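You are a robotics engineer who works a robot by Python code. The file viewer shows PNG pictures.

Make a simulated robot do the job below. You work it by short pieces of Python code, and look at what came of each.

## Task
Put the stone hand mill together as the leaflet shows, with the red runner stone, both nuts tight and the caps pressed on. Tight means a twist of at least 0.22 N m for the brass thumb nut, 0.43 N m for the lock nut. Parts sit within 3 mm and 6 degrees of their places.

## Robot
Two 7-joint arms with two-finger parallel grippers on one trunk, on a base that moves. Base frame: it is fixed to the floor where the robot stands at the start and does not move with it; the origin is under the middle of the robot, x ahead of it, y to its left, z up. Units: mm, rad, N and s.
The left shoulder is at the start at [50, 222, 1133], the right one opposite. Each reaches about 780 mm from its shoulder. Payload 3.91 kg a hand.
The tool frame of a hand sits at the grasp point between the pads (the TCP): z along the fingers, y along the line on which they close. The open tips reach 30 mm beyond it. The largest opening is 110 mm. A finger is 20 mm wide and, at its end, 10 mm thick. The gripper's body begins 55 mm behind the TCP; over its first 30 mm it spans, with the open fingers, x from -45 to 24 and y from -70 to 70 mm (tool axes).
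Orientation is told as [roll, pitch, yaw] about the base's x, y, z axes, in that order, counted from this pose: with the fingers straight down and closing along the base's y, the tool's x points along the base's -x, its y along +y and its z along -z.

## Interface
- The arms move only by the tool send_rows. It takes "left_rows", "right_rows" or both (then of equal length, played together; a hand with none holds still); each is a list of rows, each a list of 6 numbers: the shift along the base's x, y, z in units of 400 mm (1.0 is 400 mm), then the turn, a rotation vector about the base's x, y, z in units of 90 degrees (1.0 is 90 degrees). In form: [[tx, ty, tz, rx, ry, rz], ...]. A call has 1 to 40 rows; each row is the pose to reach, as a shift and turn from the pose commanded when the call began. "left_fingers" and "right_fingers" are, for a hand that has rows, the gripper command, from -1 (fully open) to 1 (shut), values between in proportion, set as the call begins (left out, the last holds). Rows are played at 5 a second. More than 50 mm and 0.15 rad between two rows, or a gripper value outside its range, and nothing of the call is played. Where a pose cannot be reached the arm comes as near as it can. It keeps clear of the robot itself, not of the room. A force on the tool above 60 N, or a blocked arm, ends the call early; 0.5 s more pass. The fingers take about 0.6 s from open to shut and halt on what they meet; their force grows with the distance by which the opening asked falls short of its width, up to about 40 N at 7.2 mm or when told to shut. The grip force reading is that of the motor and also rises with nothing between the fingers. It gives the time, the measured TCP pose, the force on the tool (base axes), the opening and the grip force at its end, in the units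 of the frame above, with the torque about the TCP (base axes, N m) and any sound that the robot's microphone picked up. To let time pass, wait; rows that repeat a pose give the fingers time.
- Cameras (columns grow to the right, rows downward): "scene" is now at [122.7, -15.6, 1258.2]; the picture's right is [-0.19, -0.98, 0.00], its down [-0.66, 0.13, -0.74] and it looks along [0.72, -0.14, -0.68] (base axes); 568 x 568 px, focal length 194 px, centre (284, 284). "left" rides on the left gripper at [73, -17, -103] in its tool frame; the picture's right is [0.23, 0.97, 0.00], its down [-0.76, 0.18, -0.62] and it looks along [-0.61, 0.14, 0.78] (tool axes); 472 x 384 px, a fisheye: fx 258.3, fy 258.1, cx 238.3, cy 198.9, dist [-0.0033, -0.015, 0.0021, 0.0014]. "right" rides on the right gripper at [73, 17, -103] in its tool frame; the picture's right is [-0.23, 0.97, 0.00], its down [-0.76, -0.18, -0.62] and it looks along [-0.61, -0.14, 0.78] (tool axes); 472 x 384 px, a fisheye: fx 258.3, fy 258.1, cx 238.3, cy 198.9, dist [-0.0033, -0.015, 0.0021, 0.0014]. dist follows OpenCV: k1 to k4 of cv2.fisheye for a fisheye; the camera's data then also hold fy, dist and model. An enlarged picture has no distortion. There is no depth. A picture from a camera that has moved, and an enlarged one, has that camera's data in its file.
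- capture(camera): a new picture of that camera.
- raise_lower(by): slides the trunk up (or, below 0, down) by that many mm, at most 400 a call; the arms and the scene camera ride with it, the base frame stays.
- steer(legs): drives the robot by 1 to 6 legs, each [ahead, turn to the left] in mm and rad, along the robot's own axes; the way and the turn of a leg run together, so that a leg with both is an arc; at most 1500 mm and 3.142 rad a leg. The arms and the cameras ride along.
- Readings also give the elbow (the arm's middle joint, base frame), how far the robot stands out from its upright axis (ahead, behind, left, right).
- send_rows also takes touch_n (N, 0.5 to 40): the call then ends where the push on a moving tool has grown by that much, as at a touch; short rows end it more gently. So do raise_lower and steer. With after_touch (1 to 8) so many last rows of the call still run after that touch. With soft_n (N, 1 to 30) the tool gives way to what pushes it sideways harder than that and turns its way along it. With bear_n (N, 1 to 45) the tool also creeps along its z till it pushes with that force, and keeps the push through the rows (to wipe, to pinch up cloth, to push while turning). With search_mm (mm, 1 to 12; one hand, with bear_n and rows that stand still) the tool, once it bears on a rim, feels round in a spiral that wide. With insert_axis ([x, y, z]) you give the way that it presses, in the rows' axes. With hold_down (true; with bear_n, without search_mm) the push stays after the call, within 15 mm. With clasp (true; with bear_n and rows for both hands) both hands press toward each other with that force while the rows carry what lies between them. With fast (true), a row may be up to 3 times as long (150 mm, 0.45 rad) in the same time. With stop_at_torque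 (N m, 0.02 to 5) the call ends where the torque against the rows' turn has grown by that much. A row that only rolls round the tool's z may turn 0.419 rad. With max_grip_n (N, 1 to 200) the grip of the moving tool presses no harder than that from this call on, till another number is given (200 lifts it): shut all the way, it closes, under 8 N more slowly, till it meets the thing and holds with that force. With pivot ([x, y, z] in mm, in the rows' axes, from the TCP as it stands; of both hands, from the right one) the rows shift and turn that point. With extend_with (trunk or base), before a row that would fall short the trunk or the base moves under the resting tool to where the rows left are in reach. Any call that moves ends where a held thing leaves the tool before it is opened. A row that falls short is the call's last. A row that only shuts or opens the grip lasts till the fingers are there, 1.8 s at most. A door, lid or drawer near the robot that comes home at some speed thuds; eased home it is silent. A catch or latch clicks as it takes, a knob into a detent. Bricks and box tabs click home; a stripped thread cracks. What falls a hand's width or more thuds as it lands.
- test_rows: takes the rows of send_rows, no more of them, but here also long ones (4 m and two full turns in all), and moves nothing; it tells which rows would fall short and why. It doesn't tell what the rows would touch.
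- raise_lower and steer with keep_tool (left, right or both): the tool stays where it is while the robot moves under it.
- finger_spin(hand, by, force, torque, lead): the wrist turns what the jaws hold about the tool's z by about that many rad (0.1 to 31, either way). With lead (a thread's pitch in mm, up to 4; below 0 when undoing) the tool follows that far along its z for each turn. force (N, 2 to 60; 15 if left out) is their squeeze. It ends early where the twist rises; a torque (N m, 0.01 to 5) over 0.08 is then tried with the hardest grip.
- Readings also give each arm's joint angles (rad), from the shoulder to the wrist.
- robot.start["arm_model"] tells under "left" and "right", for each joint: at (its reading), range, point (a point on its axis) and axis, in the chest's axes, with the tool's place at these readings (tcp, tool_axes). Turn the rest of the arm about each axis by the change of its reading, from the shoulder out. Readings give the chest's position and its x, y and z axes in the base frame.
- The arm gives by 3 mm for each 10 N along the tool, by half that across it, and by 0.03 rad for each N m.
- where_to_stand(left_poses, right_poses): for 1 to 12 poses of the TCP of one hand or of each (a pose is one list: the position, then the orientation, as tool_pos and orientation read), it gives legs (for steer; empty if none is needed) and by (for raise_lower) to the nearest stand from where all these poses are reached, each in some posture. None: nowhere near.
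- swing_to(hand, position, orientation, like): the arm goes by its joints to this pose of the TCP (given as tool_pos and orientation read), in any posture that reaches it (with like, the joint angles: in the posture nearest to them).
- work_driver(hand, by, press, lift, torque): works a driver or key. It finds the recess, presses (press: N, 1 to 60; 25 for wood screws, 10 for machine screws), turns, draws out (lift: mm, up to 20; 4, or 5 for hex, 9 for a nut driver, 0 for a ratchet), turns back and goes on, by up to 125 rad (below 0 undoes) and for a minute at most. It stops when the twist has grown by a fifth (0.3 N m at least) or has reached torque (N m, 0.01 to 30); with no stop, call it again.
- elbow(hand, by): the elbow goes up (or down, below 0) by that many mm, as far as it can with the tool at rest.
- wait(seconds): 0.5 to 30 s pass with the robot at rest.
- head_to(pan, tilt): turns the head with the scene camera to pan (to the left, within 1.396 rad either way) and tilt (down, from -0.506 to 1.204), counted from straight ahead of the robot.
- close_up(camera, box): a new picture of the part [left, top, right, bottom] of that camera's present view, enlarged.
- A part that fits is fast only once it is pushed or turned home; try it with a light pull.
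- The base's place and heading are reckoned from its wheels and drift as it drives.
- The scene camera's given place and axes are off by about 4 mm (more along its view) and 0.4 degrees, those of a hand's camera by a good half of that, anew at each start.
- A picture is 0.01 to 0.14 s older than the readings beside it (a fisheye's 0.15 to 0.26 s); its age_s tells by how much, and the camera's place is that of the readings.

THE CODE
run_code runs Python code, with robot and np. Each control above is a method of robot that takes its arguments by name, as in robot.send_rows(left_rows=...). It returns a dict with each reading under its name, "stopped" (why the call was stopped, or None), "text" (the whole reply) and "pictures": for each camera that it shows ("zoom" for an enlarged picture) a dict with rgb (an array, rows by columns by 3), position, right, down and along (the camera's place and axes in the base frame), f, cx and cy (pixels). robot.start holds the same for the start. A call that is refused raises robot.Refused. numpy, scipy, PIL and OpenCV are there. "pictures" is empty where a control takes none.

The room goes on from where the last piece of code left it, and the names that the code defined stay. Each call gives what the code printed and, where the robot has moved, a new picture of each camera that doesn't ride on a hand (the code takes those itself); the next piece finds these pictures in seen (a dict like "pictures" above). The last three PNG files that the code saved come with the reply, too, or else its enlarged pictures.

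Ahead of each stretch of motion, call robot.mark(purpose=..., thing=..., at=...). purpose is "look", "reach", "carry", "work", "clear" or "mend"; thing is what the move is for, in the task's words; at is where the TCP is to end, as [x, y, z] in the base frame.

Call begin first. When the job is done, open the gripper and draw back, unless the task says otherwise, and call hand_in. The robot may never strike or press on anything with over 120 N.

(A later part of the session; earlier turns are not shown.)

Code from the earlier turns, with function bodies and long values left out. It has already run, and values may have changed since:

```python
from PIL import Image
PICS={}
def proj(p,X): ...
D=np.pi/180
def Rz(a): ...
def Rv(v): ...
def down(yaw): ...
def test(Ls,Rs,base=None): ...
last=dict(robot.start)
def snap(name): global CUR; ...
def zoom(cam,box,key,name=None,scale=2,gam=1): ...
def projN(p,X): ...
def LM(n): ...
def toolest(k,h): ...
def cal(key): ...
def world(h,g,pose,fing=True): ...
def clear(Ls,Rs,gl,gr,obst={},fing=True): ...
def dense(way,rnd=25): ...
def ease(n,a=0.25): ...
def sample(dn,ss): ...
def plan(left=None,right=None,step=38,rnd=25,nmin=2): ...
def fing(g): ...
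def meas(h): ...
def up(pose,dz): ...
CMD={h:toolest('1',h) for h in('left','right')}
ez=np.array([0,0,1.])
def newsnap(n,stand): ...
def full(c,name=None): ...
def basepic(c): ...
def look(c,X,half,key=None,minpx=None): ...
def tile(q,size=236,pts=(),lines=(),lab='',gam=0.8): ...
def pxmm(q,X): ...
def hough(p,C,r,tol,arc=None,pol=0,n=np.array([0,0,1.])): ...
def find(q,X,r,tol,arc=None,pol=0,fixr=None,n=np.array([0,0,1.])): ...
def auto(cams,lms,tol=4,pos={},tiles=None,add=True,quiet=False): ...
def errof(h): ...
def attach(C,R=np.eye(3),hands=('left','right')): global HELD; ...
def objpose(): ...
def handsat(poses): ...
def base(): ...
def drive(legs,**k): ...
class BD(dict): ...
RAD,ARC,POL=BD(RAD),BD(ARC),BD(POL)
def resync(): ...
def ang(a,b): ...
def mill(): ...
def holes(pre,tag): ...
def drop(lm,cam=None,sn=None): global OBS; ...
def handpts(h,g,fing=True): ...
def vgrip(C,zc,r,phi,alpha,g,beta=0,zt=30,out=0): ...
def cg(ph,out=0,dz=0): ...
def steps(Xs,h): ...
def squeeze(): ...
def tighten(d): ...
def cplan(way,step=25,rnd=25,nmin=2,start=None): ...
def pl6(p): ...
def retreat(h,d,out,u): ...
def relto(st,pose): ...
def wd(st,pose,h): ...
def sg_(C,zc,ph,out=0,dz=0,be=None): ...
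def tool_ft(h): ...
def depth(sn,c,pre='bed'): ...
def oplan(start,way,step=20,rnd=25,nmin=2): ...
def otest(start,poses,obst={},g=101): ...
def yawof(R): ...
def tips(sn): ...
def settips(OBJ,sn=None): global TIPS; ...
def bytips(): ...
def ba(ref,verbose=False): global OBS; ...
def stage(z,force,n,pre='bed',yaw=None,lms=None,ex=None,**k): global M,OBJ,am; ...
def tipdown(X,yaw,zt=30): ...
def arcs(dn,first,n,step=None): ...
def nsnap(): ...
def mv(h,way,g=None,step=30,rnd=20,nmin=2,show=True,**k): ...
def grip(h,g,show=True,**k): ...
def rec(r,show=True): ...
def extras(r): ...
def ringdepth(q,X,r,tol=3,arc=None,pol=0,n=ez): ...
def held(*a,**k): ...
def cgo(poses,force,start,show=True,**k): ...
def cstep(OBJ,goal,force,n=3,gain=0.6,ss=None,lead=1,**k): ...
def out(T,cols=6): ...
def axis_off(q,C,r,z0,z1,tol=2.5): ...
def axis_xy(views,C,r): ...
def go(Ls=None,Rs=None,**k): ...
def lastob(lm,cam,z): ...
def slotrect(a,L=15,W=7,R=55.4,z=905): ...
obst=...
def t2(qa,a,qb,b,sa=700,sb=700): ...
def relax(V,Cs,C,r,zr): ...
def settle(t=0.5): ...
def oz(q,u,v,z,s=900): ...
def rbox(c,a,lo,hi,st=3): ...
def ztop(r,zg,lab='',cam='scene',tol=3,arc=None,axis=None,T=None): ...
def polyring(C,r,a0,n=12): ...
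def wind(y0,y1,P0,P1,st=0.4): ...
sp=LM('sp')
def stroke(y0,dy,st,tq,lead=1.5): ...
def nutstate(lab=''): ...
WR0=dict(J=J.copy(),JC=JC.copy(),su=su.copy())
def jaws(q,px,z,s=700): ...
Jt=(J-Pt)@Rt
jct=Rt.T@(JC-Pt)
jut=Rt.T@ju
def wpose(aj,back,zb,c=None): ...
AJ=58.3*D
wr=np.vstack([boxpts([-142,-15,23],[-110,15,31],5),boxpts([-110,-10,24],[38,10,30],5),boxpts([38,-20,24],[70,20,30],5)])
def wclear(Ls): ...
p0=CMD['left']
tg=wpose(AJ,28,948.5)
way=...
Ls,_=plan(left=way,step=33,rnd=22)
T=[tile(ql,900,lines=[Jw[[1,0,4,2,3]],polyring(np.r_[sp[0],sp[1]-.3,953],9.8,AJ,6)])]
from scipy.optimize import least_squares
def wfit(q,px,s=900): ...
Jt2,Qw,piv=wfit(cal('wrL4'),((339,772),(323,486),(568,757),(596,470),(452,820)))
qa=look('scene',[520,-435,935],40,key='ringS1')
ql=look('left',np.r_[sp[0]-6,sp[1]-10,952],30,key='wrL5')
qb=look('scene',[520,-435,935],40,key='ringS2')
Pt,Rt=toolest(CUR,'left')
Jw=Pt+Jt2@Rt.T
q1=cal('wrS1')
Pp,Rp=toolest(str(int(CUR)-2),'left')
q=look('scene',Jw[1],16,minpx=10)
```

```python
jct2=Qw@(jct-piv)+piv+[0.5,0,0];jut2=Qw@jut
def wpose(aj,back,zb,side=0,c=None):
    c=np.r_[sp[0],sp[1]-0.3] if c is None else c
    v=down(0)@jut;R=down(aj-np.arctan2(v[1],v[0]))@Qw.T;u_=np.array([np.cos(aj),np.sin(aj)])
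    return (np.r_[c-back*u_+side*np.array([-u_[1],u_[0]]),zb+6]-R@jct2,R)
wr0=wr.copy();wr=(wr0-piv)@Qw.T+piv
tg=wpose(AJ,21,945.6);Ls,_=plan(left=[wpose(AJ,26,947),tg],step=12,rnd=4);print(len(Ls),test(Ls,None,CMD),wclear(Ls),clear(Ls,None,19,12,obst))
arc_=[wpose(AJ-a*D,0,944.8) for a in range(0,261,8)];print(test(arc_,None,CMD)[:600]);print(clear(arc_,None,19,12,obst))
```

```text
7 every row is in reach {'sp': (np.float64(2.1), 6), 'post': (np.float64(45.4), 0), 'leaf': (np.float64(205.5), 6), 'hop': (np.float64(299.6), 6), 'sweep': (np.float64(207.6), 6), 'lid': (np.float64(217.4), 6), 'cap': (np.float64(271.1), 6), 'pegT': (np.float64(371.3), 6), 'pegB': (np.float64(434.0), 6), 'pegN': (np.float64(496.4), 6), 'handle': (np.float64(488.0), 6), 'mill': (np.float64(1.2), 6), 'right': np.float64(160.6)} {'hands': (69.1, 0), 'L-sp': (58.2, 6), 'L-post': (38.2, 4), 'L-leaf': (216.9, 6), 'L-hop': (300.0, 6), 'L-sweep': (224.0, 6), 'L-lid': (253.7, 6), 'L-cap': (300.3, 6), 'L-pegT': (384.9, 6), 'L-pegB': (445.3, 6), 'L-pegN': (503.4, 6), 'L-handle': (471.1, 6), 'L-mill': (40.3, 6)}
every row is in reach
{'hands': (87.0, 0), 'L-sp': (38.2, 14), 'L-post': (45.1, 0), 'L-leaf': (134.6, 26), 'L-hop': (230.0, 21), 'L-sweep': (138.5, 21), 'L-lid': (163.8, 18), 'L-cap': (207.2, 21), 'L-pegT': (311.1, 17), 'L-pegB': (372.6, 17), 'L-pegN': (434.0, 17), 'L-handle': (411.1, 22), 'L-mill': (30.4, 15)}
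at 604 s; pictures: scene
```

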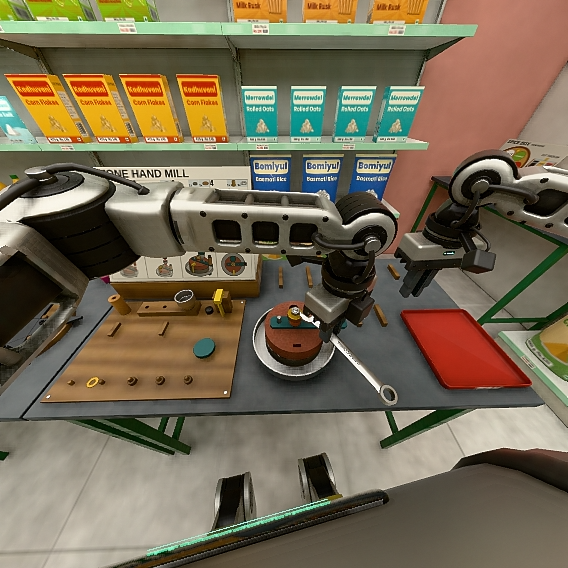

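```python
r=go(Ls,None);settle()
def wview(half=24,z=952):
    Pt,Rt=toolest(CUR,'left');Jw=Pt+Jt2@Rt.T;C=(Jw.mean(0)+np.r_[sp[:2],z])/2
    ql=look('left',C,half);Pt,Rt=toolest(CUR,'left');Jw=Pt+Jt2@Rt.T
    T=[tile(ql,900,lines=[Jw[[1,0,4,2,3]],polyring(np.r_[sp[0],sp[1]-.3,953],9.8,AJ,6)])]
    qs=look('scene',C,18,minpx=12);T.append(tile(qs,900,lines=[Jw[[1,0,4,2,3]]]));out(T,2);print('jaw z',Jw[:,2].round(1));return ql,qs
ql,qs=wview()
```

```text
t 605.8 stopped: None
  left [618.9, -338.5, 976.7] [0.0, -0.204, -2.398] F [-0.2, 0.5, -0.9] T [0.04, -0.01, 0.02] open 18.7 39.7
  err left [0.1 0.5 0. ]
jaw z [952.3 952.2 952.2 952.1 952.2]
at 606 s; pictures: scene, o100.png
```

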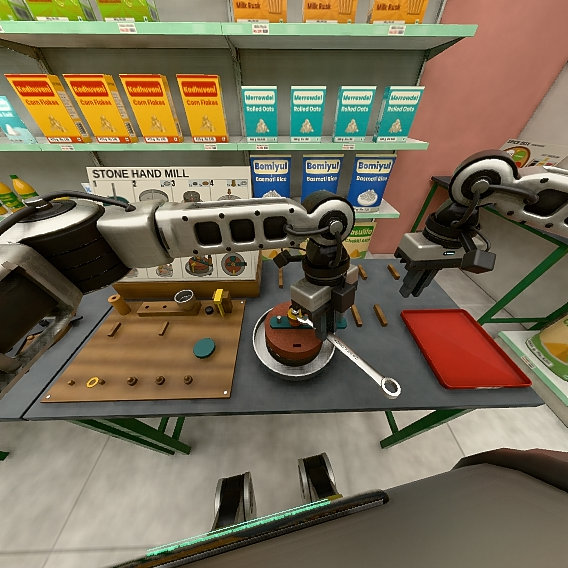

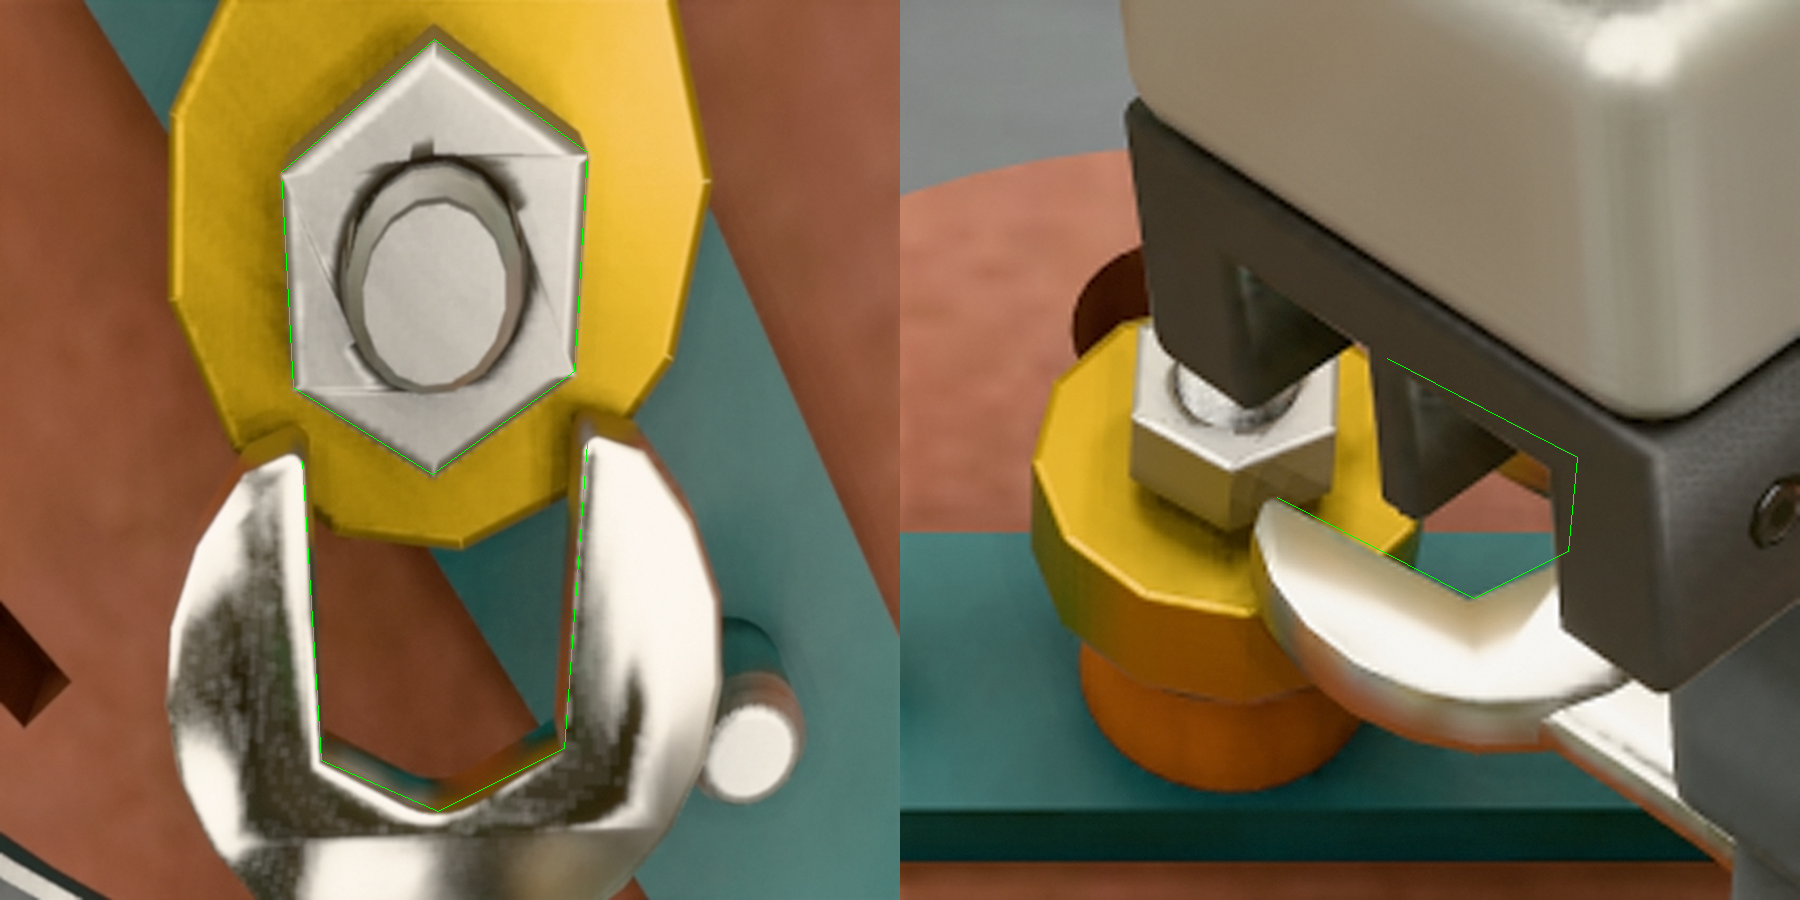

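```python
Pt,Rt=toolest(CUR,'left');jc=Pt+Rt@jct2;ju=Rt@jut2;u_=np.array([np.cos(AJ),np.sin(AJ),0]);n_=np.cross(ez,u_)
d=jc-np.r_[sp[0],sp[1]-.3,951];print('along',d@u_,'side',d@n_,'z',d[2],'dir',np.arctan2(ju[1],ju[0])/D)
sd=-(d@n_);bk=-21-(d@u_);dz=-d[2]
Ls,_=plan(left=[wpose(AJ,18-bk,945.6+dz,sd),wpose(AJ,-bk,945.6+dz,sd)],step=3.5,rnd=2)
robot.mark(purpose='work',thing='lock nut',at=list(Ls[-1][0].round()))
r=go(Ls,None,touch_n=12);settle();ql,qs=wview(18)
```

```text
along -21.373719411321996 side -0.7104486929002016 z 1.190704170695426 dir 58.35793975518291
t 608.2 stopped: None
  left [629.5, -320.5, 976.5] [0.0, -0.207, -2.401] F [-2.0, 0.6, -1.0] T [0.0, 0.05, 0.01] open 18.7 39.6
  err left [ 0.1 -0.1  1. ]
jaw z [951.2 951.1 951.1 951.  951.1]
at 609 s; pictures: scene, o101.png
```

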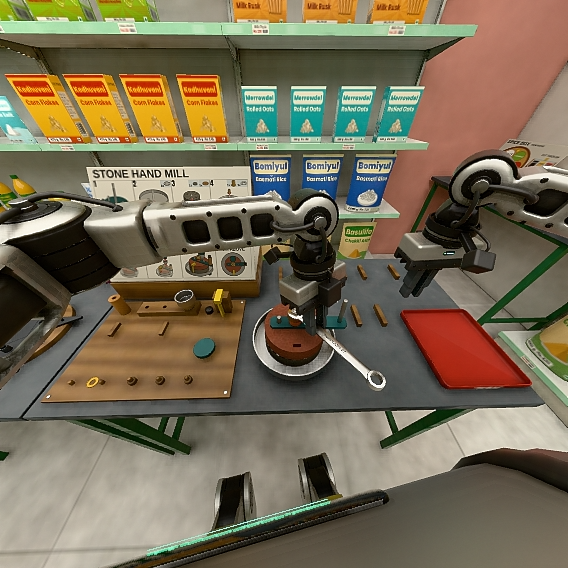

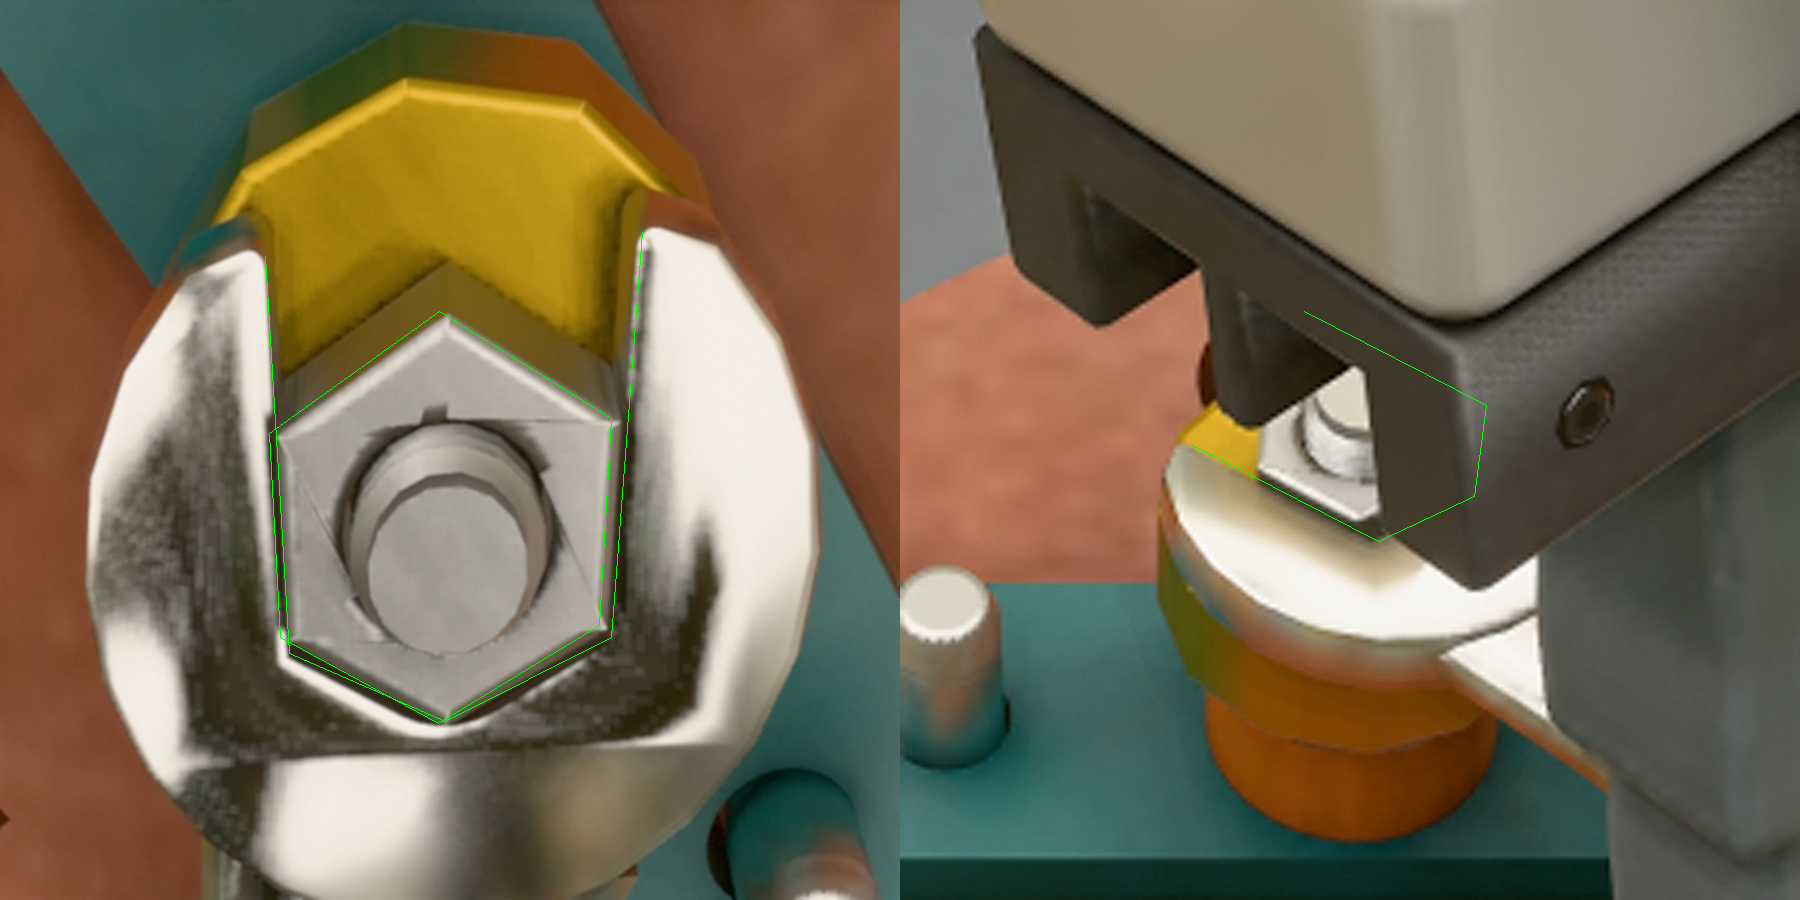

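```python
AX=np.r_[sp[0],sp[1]-.3,950.]
Pc=CMD['left'][0]+CMD['left'][1]@jct2;PC=Pc.copy()   # commanded place of the jaw centre
def twist():
    F=np.array(last.get('left_mean force') or last['left_ft_force']);Tz=last['left_ft_torque'][2];rr=(np.array(last['left_tool_pos'])-AX)/1000
    return Tz+np.cross(rr,F)[2],F,Tz
def orbit(da,st=0.02,rest=3,dz=0,**k):
    P0,R0_=CMD['left'];n=int(np.ceil(abs(da)/st));Ls=[(Rz(-da*i/n)@(P0-PC)+PC+[0,0,dz*i/n],Rz(-da*i/n)@R0_) for i in range(1,n+1)];Ls+=[Ls[-1]]*rest
    r=go(Ls,None,show=False,**k);t_,F,Tz=twist();print('yaw',round(last['left_orientation'][2]/D%360,1),'twist',round(t_,2),'F',F.round(1),'Tz',Tz,'open',last['left_opening'],r['stopped']);return t_,r
t_,r=orbit(0.12)
for i in range(5):
    if t_>0.58 or r['stopped']: break
    t_,r=orbit(0.06)
settle();print(twist());ql,qs=wview(18)
```

```text
yaw 216.3 twist 0.61 F [ 1.6 -4.3 -3.1] Tz 0.39 open 18.9 None
(np.float64(0.5769008850949437), array([ 0.79, -4.4 , -3.14]), 0.38)
jaw z [950.5 950.4 950.6 950.5 950.6]
at 611 s; pictures: scene, o102.png
```

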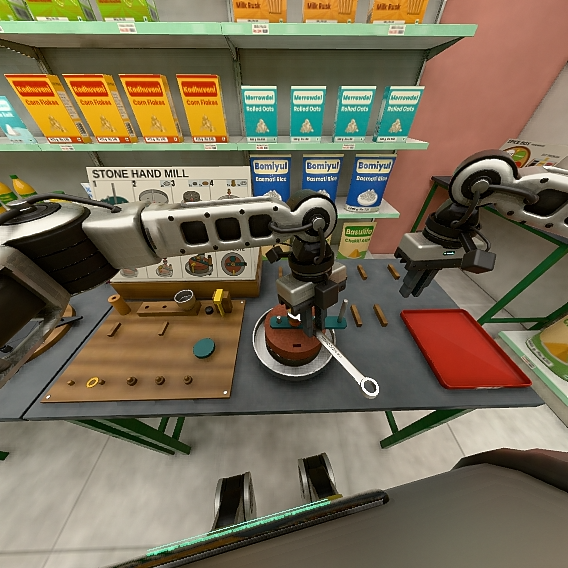

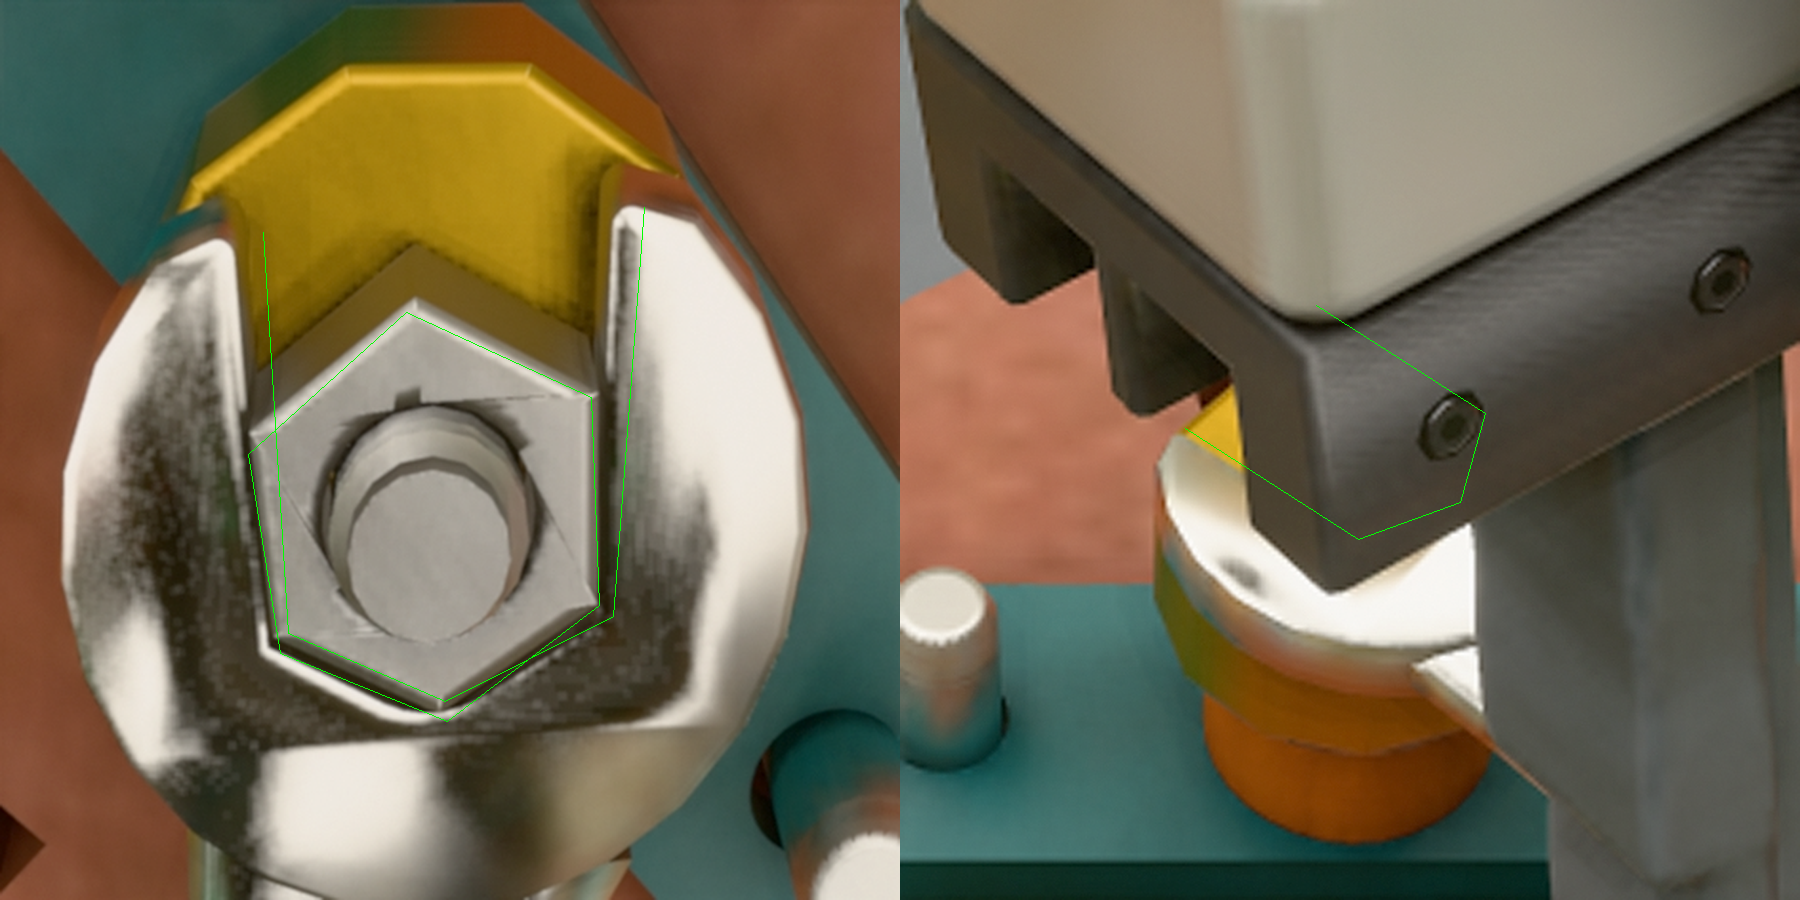

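```python
def nutang(q,px,z=953.0,s=900):
    P=np.array([oz(q,*p,z,s) for p in px]);c=P.mean(0);a=np.degrees(np.angle(np.exp(6j*np.arctan2((P-c)[:,1],(P-c)[:,0])).mean())/6)%60;return round(a,1),np.linalg.norm(P-c,axis=1).mean().round(2)
print(nutang(ql,((416,298),(598,395),(599,605),(442,707),(276,637),(251,434))))
t_,r=orbit(0.03,st=0.015,dz=-0.3)
settle();print(twist());ql,qs=wview(18)
```

```text
(np.float64(55.8), np.float64(9.77))
yaw 214.7 twist 0.67 F [ 2.1 -5.4 -3.1] Tz 0.39 open 18.9 None
(np.float64(0.6509333363822738), array([ 2.43, -5.51, -3.  ]), 0.35)
jaw z [950.6 950.5 950.7 950.6 950.7]
at 613 s; pictures: scene, o103.png
```

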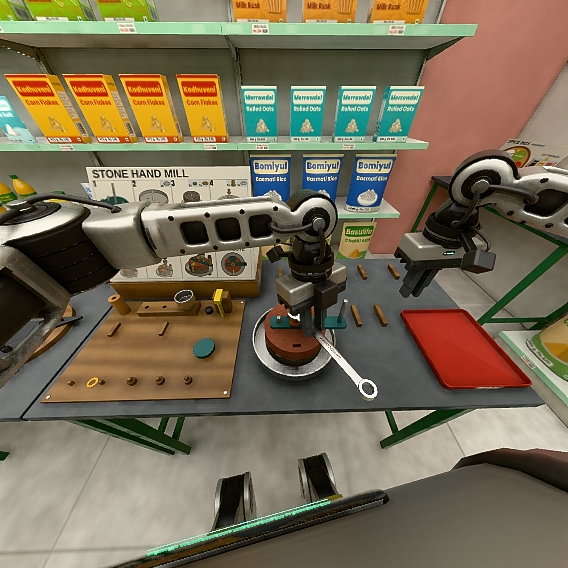

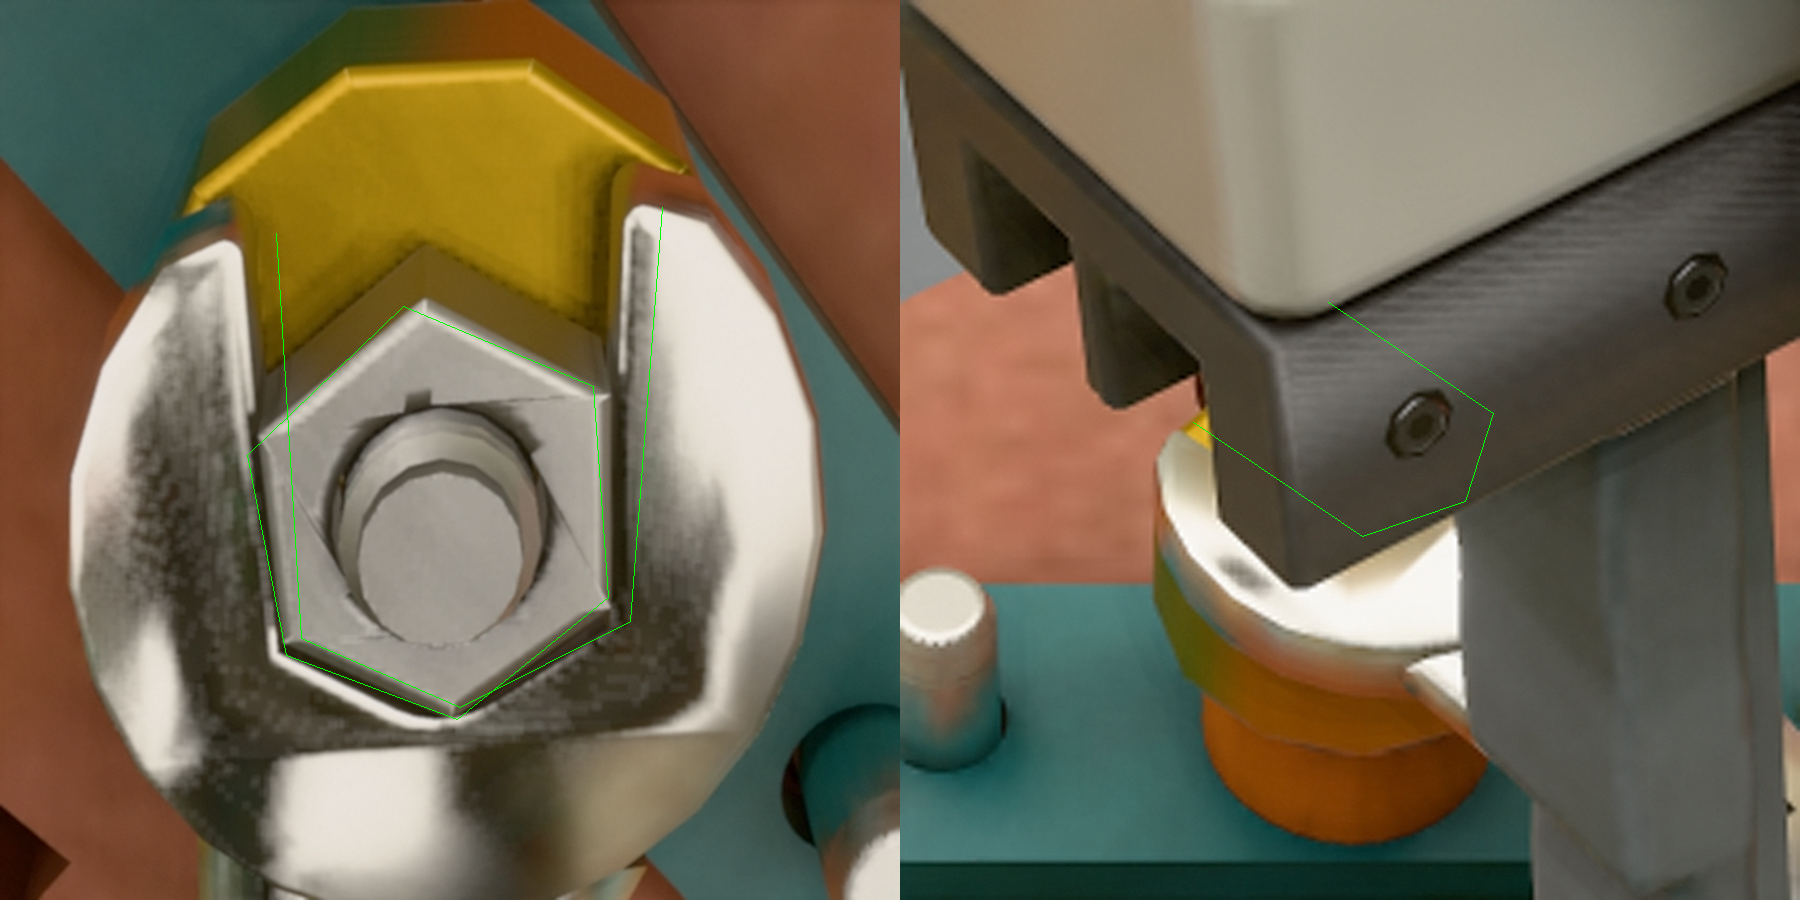

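```python
print(nutang(ql,((426,298),(609,397),(611,607),(456,714),(284,642),(259,439))))
t_,r=orbit(-0.085,st=0.03,rest=0)
A2=54.4*D;u_=np.array([np.cos(A2),np.sin(A2),0]);p0=CMD['left']
robot.mark(purpose='clear',thing='wrench',at=list((p0[0]-24*u_).round()))
r=mv('left',[up(p0,-24*u_+[0,0,1.5])],step=7,touch_n=15)
settle();ql,qs=wview(24)
aj0=np.arctan2(*(WR0['J'][1]-WR0['J'][0]+WR0['J'][3]-WR0['J'][2])[[1,0]])
tgB=wpose(aj0,0,840,c=WR0['JC'][:2]);print(tgB[0])
```

```text
(np.float64(54.6), np.float64(9.78))
yaw 218.4 twist 0.01 F [-0.3 -1.5 -1.9] Tz -0.04 open 18.4 None
t 615.3 stopped: None
  left [614.1, -337.3, 977.6] [0.002, -0.202, -2.47] F [-0.5, 1.0, -0.5] T [0.05, -0.02, -0.04] open 18.4 40.5
  err left [1.  0.2 0.9]
jaw z [951.6 951.6 951.6 951.5 951.6]
[613.97902028  85.86155642 871.08259615]
at 616 s; pictures: scene, o104.png
```

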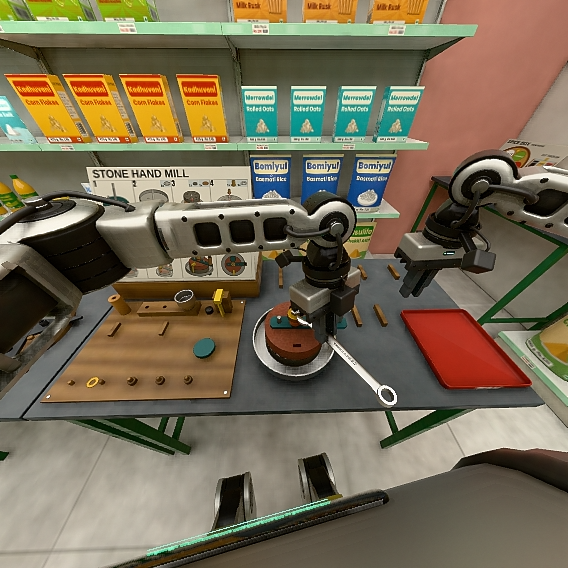

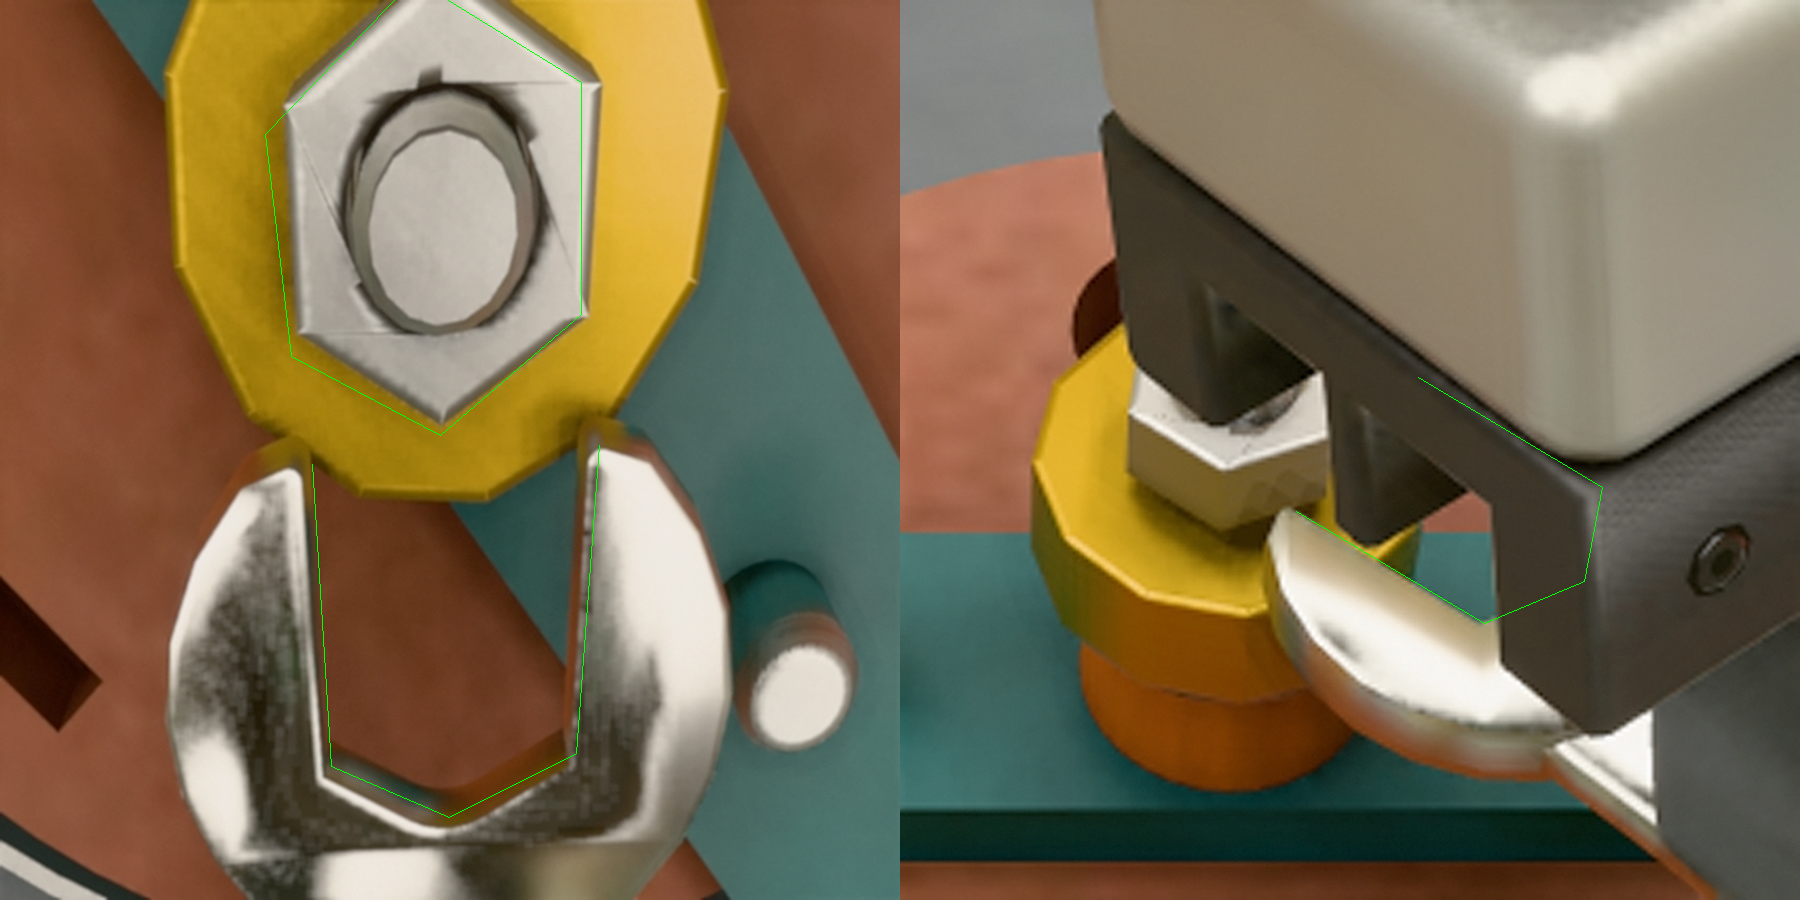

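```python
ks=[k for k in PICS if not k.startswith('c_') and not any(k.startswith(a) and k[1:2].isdigit() and '_' in k and k.split('_')[1].isdigit() for a in 'slr')];print(ks)
import os;print([f for f in os.listdir('.') if f.endswith('.png') and not f[0]=='o'][:80])
```

```text
['s0_a', 's0_b', 's0_c', 's0_d', 'l0_a', 'l0_b', 'l0_c', 'r0_a', 'r0_b', 's0_fr', 's0_fl', 's0_floor', 'z1', 'z2', 'z3', 's0_back', 'tip_left_90', 'tip_left_300', 'tip_right_100', 'tip_right_310', 'tip_scene_90', 'tip_scene_165', 'tip_scene_315', 'tip_scene_410', 's1_leaf', 's1_mill', 's1_pan', 's1_discs', 'l1', 'r1', 'r1_mill', 'r1_pan', 'r1_cork', 'r1_bed', 'l1_pan', 'l1_b1', 's1_b1', 's1_lh', 's1_leafedge', 'l2', 'r2', 's2', 'l2_rim', 'r2_rim', 'l4', 'r4', 's4', 's5', 'l5', 'r5', 'l6', 'r6', 's6', 'l7', 'r7', 's7', 'l8', 'r8', 's8', 'l9', 'r9', 'l10', 'r10', 'l11', 'r11', 's11', 'l12', 'r12', 's12', 'l13', 'r13', 's13', 'r13_body', 's14', 'r14', 'l14', 'r14_body', 's15', 'l15', 'r15', 'r0', 'l16', 'r16', 's16', 'l17', 'r17', 'l18', 'r18', 's18', 'l19', 'r19', 's19', 'l20', 'r20', 's20', 'l21', 'r21', 'l22', 'r22', 'l23', 'r23', 'l24', 'r24', 's24', 'l25', 'r25', 's25', 'l26', 'r26', 's26', 'l27', 'r27', 's27', 'l28', 'r28', 's28', 'l29', 'r29', 's29', 'l30', 'r30', 's30', 'l31', 'r31', 's31', 's31_b', 'l32', 's32', 'l33', 's33', 'l34', 's34', 'l35', 's35', 'l36', 's36', 'l37', 's37', 's38', 'l40', 'r40', 's40', 'l41', 'r41', 's41', 'l42', 'r42', 'l43', 'r43', 's43', 'l45', 'r45', 's45', 'l46', 'r46', 's46', 'l47', 'r47', 's47', 'l48', 'r48', 's48', 'l49', 'r49', 's49', 'l50', 'r50', 's50', 's51', 'l60', 'r60', 's60', 'l61', 's61', 'r61', 'l62', 's62', 'r62', 'l63', 's63', 'r63', 'l64', 's64', 'r64', 'l65', 's65', 's66', 'l66', 's67', 'l67', 'l68', 's68', 'l69', 's69', 'r69', 's70', 'l70', 'r70',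 's71', 'r71', 'l71', 's72', 'l72', 'swL1', 'swS1', 'l73', 's73', 'l74', 's74', 'r74', 'l75', 's75', 's76', 'l76', 'swS2', 'hopS2', 's77', 'l77', 'swL2', 'l78', 's78', 'l79', 's79', 's80', 'l80', 'thS1', 'nutS1', 's81', 'l81', 'l82', 's83', 'l83', 's84', 'l84', 's85', 'l85', 's86', 'l86', 's87', 'l87', 's88', 'l88', 's89', 'l89', 'l90', 's90', 'l91', 's91', 's92', 'l92', 's93', 'l93', 's94', 'l94', 's95', 'l95', 's96', 'l96', 's97', 'l97', 'l98', 'l99', 'l100', 'nutL3', 's100', 'wrS1', 'wrS2', 'wrS3', 'l101', 's101', 'wrL1', 'wrL2', 'nutS4', 'l102', 'wrL3', 'l103', 'wrL4', 's103', 'r103', 'ringS1', 'l104', 'wrL5', 's104', 'ringS2', 'l105', 's105', 'l106', 's106', 'l107', 's107', 'l108', 's108', 'l109', 's109']
['a.png', 'c.png', 'l.png', 'left.png', 'b.png', 'right.png']
at 616 s; pictures: none, as the robot has not moved
```

```python
Jt3,Q3,piv3=wfit(ql,((322,779),(301,476),(577,768),(596,455),(443,830)))
Qw=Q3;piv=piv3;jct2=(Jt3[0]+Jt3[2])/2+Q3@jut*5.8;Jt2=Jt3;wr=(wr0-piv)@Qw.T+piv
def wp(aj,P):
    v=down(0)@jut;return (np.array(P,float),down(aj-np.arctan2(v[1],v[0]))@Qw.T)
tgB=wpose(aj0,0,836,c=WR0['JC'][:2]);p0=CMD['left']
way=[up(p0,[-6,-2,28]),wp(25*D,[598,-230,1010]),wp(-32*D,[610,-60,985]),up(tgB,40),tgB]
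Ls,_=plan(left=way,step=33,rnd=22);print(len(Ls),test(Ls,None,CMD));print(clear(Ls,None,19,12,obst));w_=wclear(Ls);print(w_)
robot.mark(purpose='carry',thing='wrench',at=list((tgB[0]-[0,0,8]).round()))
r=go(Ls,None)
r=mv('left',[up(tgB,-12)],step=3,touch_n=3);settle()
out([tile(look('scene',[612,130,832],115),900),full('left')],2)
```

```text
tilt 13.5 pivot -4.1 yaw -0.3 slide 0.7 res 1.5
33 every row is in reach
{'hands': (79.2, 0), 'L-sp': (51.9, 6), 'L-post': (44.3, 0), 'L-leaf': (137.3, 32), 'L-hop': (67.5, 32), 'L-sweep': (96.2, 32), 'L-lid': (88.7, 23), 'L-cap': (128.8, 32), 'L-pegT': (37.5, 32), 'L-pegB': (52.1, 32), 'L-pegN': (103.5, 32), 'L-handle': (109.5, 32), 'L-mill': (44.7, 0)}
{'sp': (np.float64(5.3), 0), 'post': (np.float64(51.3), 0), 'leaf': (np.float64(160.5), 22), 'hop': (np.float64(88.2), 26), 'sweep': (np.float64(72.5), 22), 'lid': (np.float64(61.9), 26), 'cap': (np.float64(109.6), 25), 'pegT': (np.float64(39.6), 32), 'pegB': (np.float64(51.8), 32), 'pegN': (np.float64(47.9), 32), 'handle': (np.float64(103.7), 32), 'mill': (np.float64(1.7), 0), 'right': np.float64(156.7)}
t 622.8 stopped: None
  left [613.8, 85.7, 865.6] [0.006, -0.235, 1.623] F [0.6, 0.6, -1.3] T [-0.02, 0.01, 0.02] open 18.4 39.3
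  err left [-0.2  0.4 -0.1]
t 624.4 stopped: stopped in row 6 (left hand): the force on the tool changed by as much as was asked; the commanded pose now lies on the row's line, as far along as the tool got
  left [615.2, 85.8, 860.5] [0.006, -0.237, 1.623] F [-0.2, 0.5, -0.4] T [0.04, -0.02, 0.0] open 18.4 40.1
  >> stopped in row 6 (left hand): the force on the tool changed by as much as was asked; the commanded pose now lies on the row's line, as far along as the tool got
  err left [1.2 0.5 6.8]
at 625 s; pictures: scene, o105.png
```

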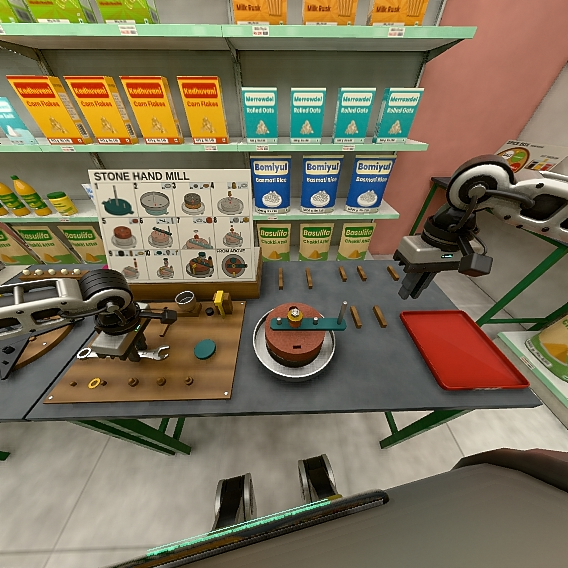

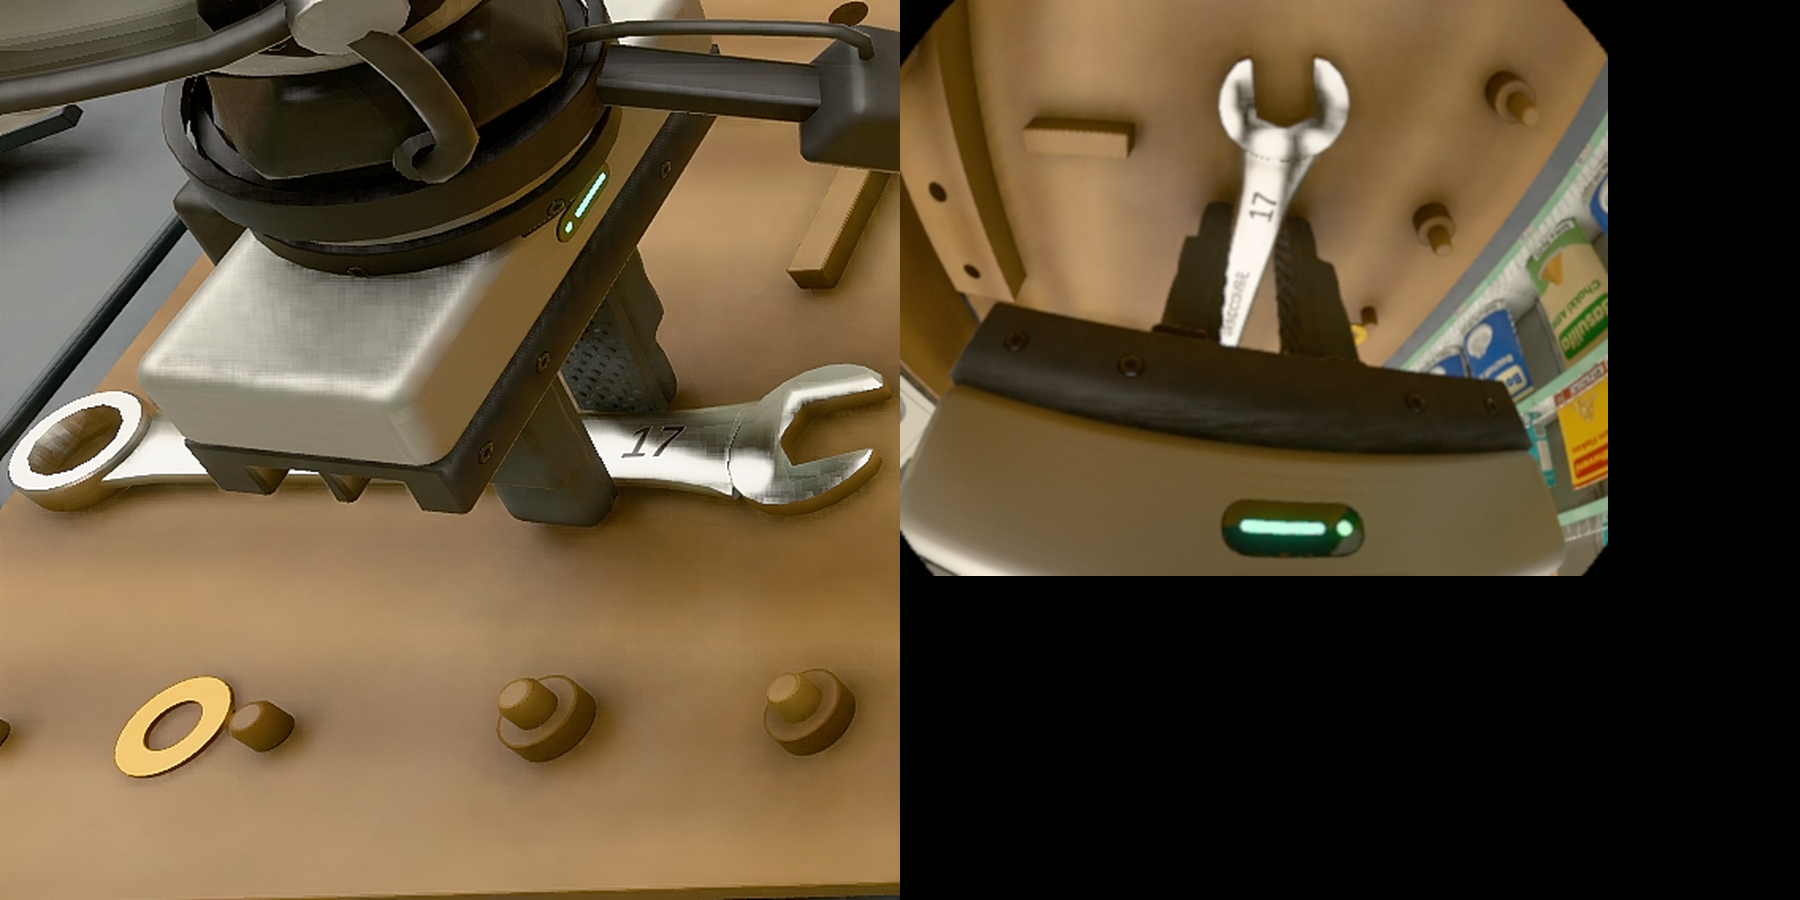

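```python
robot.mark(purpose='clear',thing='wrench',at=[615,86,880])
r=grip('left',32)
B=LM('bwash');YB=90*D;p0=CMD['left']
way=[up(p0,22),tipdown([B[0]+5,B[1]-5,855],YB),tipdown([B[0],B[1],846],YB)]
Ls,_=plan(left=way,step=22,rnd=10);c_=clear(Ls,None,32,12,obst);print(len(Ls),test(Ls,None,CMD),c_)
robot.mark(purpose='reach',thing='brass washer',at=[B[0],B[1],858])
r=go(Ls,None);settle()
T=[];o=auto(['left','scene'],['bwash'],tiles=T);RAD['post#u']=4;POL['post#u']=-1
auto(['scene','right'],['post#u'],pos={'post#u':np.array([671,-384.4,982.5])},tiles=T,tol=5);ba('60');print(errof('left'),LM('bwash'),LM('post#u'));out(T)
def zoomuv(box,key):
    zoom('scene',box,key);return cal(key)
qa=zoomuv([108,248,178,284],'lf9');qb=zoomuv([180,246,220,284],'lf11')
ims=[Image.fromarray(x['rgb']) for x in(qa,qb)];ims=[i.resize((int(i.width*650/i.height),650),Image.LANCZOS) for i in ims]
S_=Image.new('RGB',(sum(i.width for i in ims),650));S_.paste(ims[0],(0,0));S_.paste(ims[1],(ims[0].width,0));S_.resize((1900,int(650*1900/S_.width))).save('b.png')
```

```text
t 625.5 stopped: None
  left [615.2, 85.8, 860.5] [0.006, -0.237, 1.623] F [0.5, -0.2, 0.3] T [0.0, 0.01, 0.01] open 32.7 0.1
  err left [ 1.2  0.5 -0. ]
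9 every row is in reach {'hands': (442.0, 1), 'L-sp': (241.4, 0), 'L-post': (343.3, 0), 'L-leaf': (137.6, 0), 'L-hop': (68.1, 0), 'L-sweep': (97.2, 0), 'L-lid': (100.0, 0), 'L-cap': (129.8, 0), 'L-pegT': (32.2, 0), 'L-pegB': (17.0, 8), 'L-pegN': (31.8, 8), 'L-handle': (110.2, 0), 'L-mill': (178.5, 0)}
t 627.7 stopped: None
  left [544.0, 151.3, 876.6] [-0.001, 0.0, 1.57] F [0.2, 0.3, 0.7] T [-0.01, -0.01, 0.02] open 32.7 0.1
  err left [ 0.1 -0.3  0.6]
  left bwash off [-0.2 -0.4] d 21.8 med 0.25 
  scene bwash off [0.1 0.1] d 21.7 med 0.19 
  scene post#u off [-0.1  0.2] d 7.7 med 0.38 
  right post#u off [0.1 0.5] d 7.9 med 0.81 REJ
[ 0.00618996 -0.72048616  0.08965673] [543.91033102 151.51885917 828.92702188] [ 783.24398377 -430.43734221  859.7654454 ]
at 628 s; pictures: scene, o106.png, b.png
```

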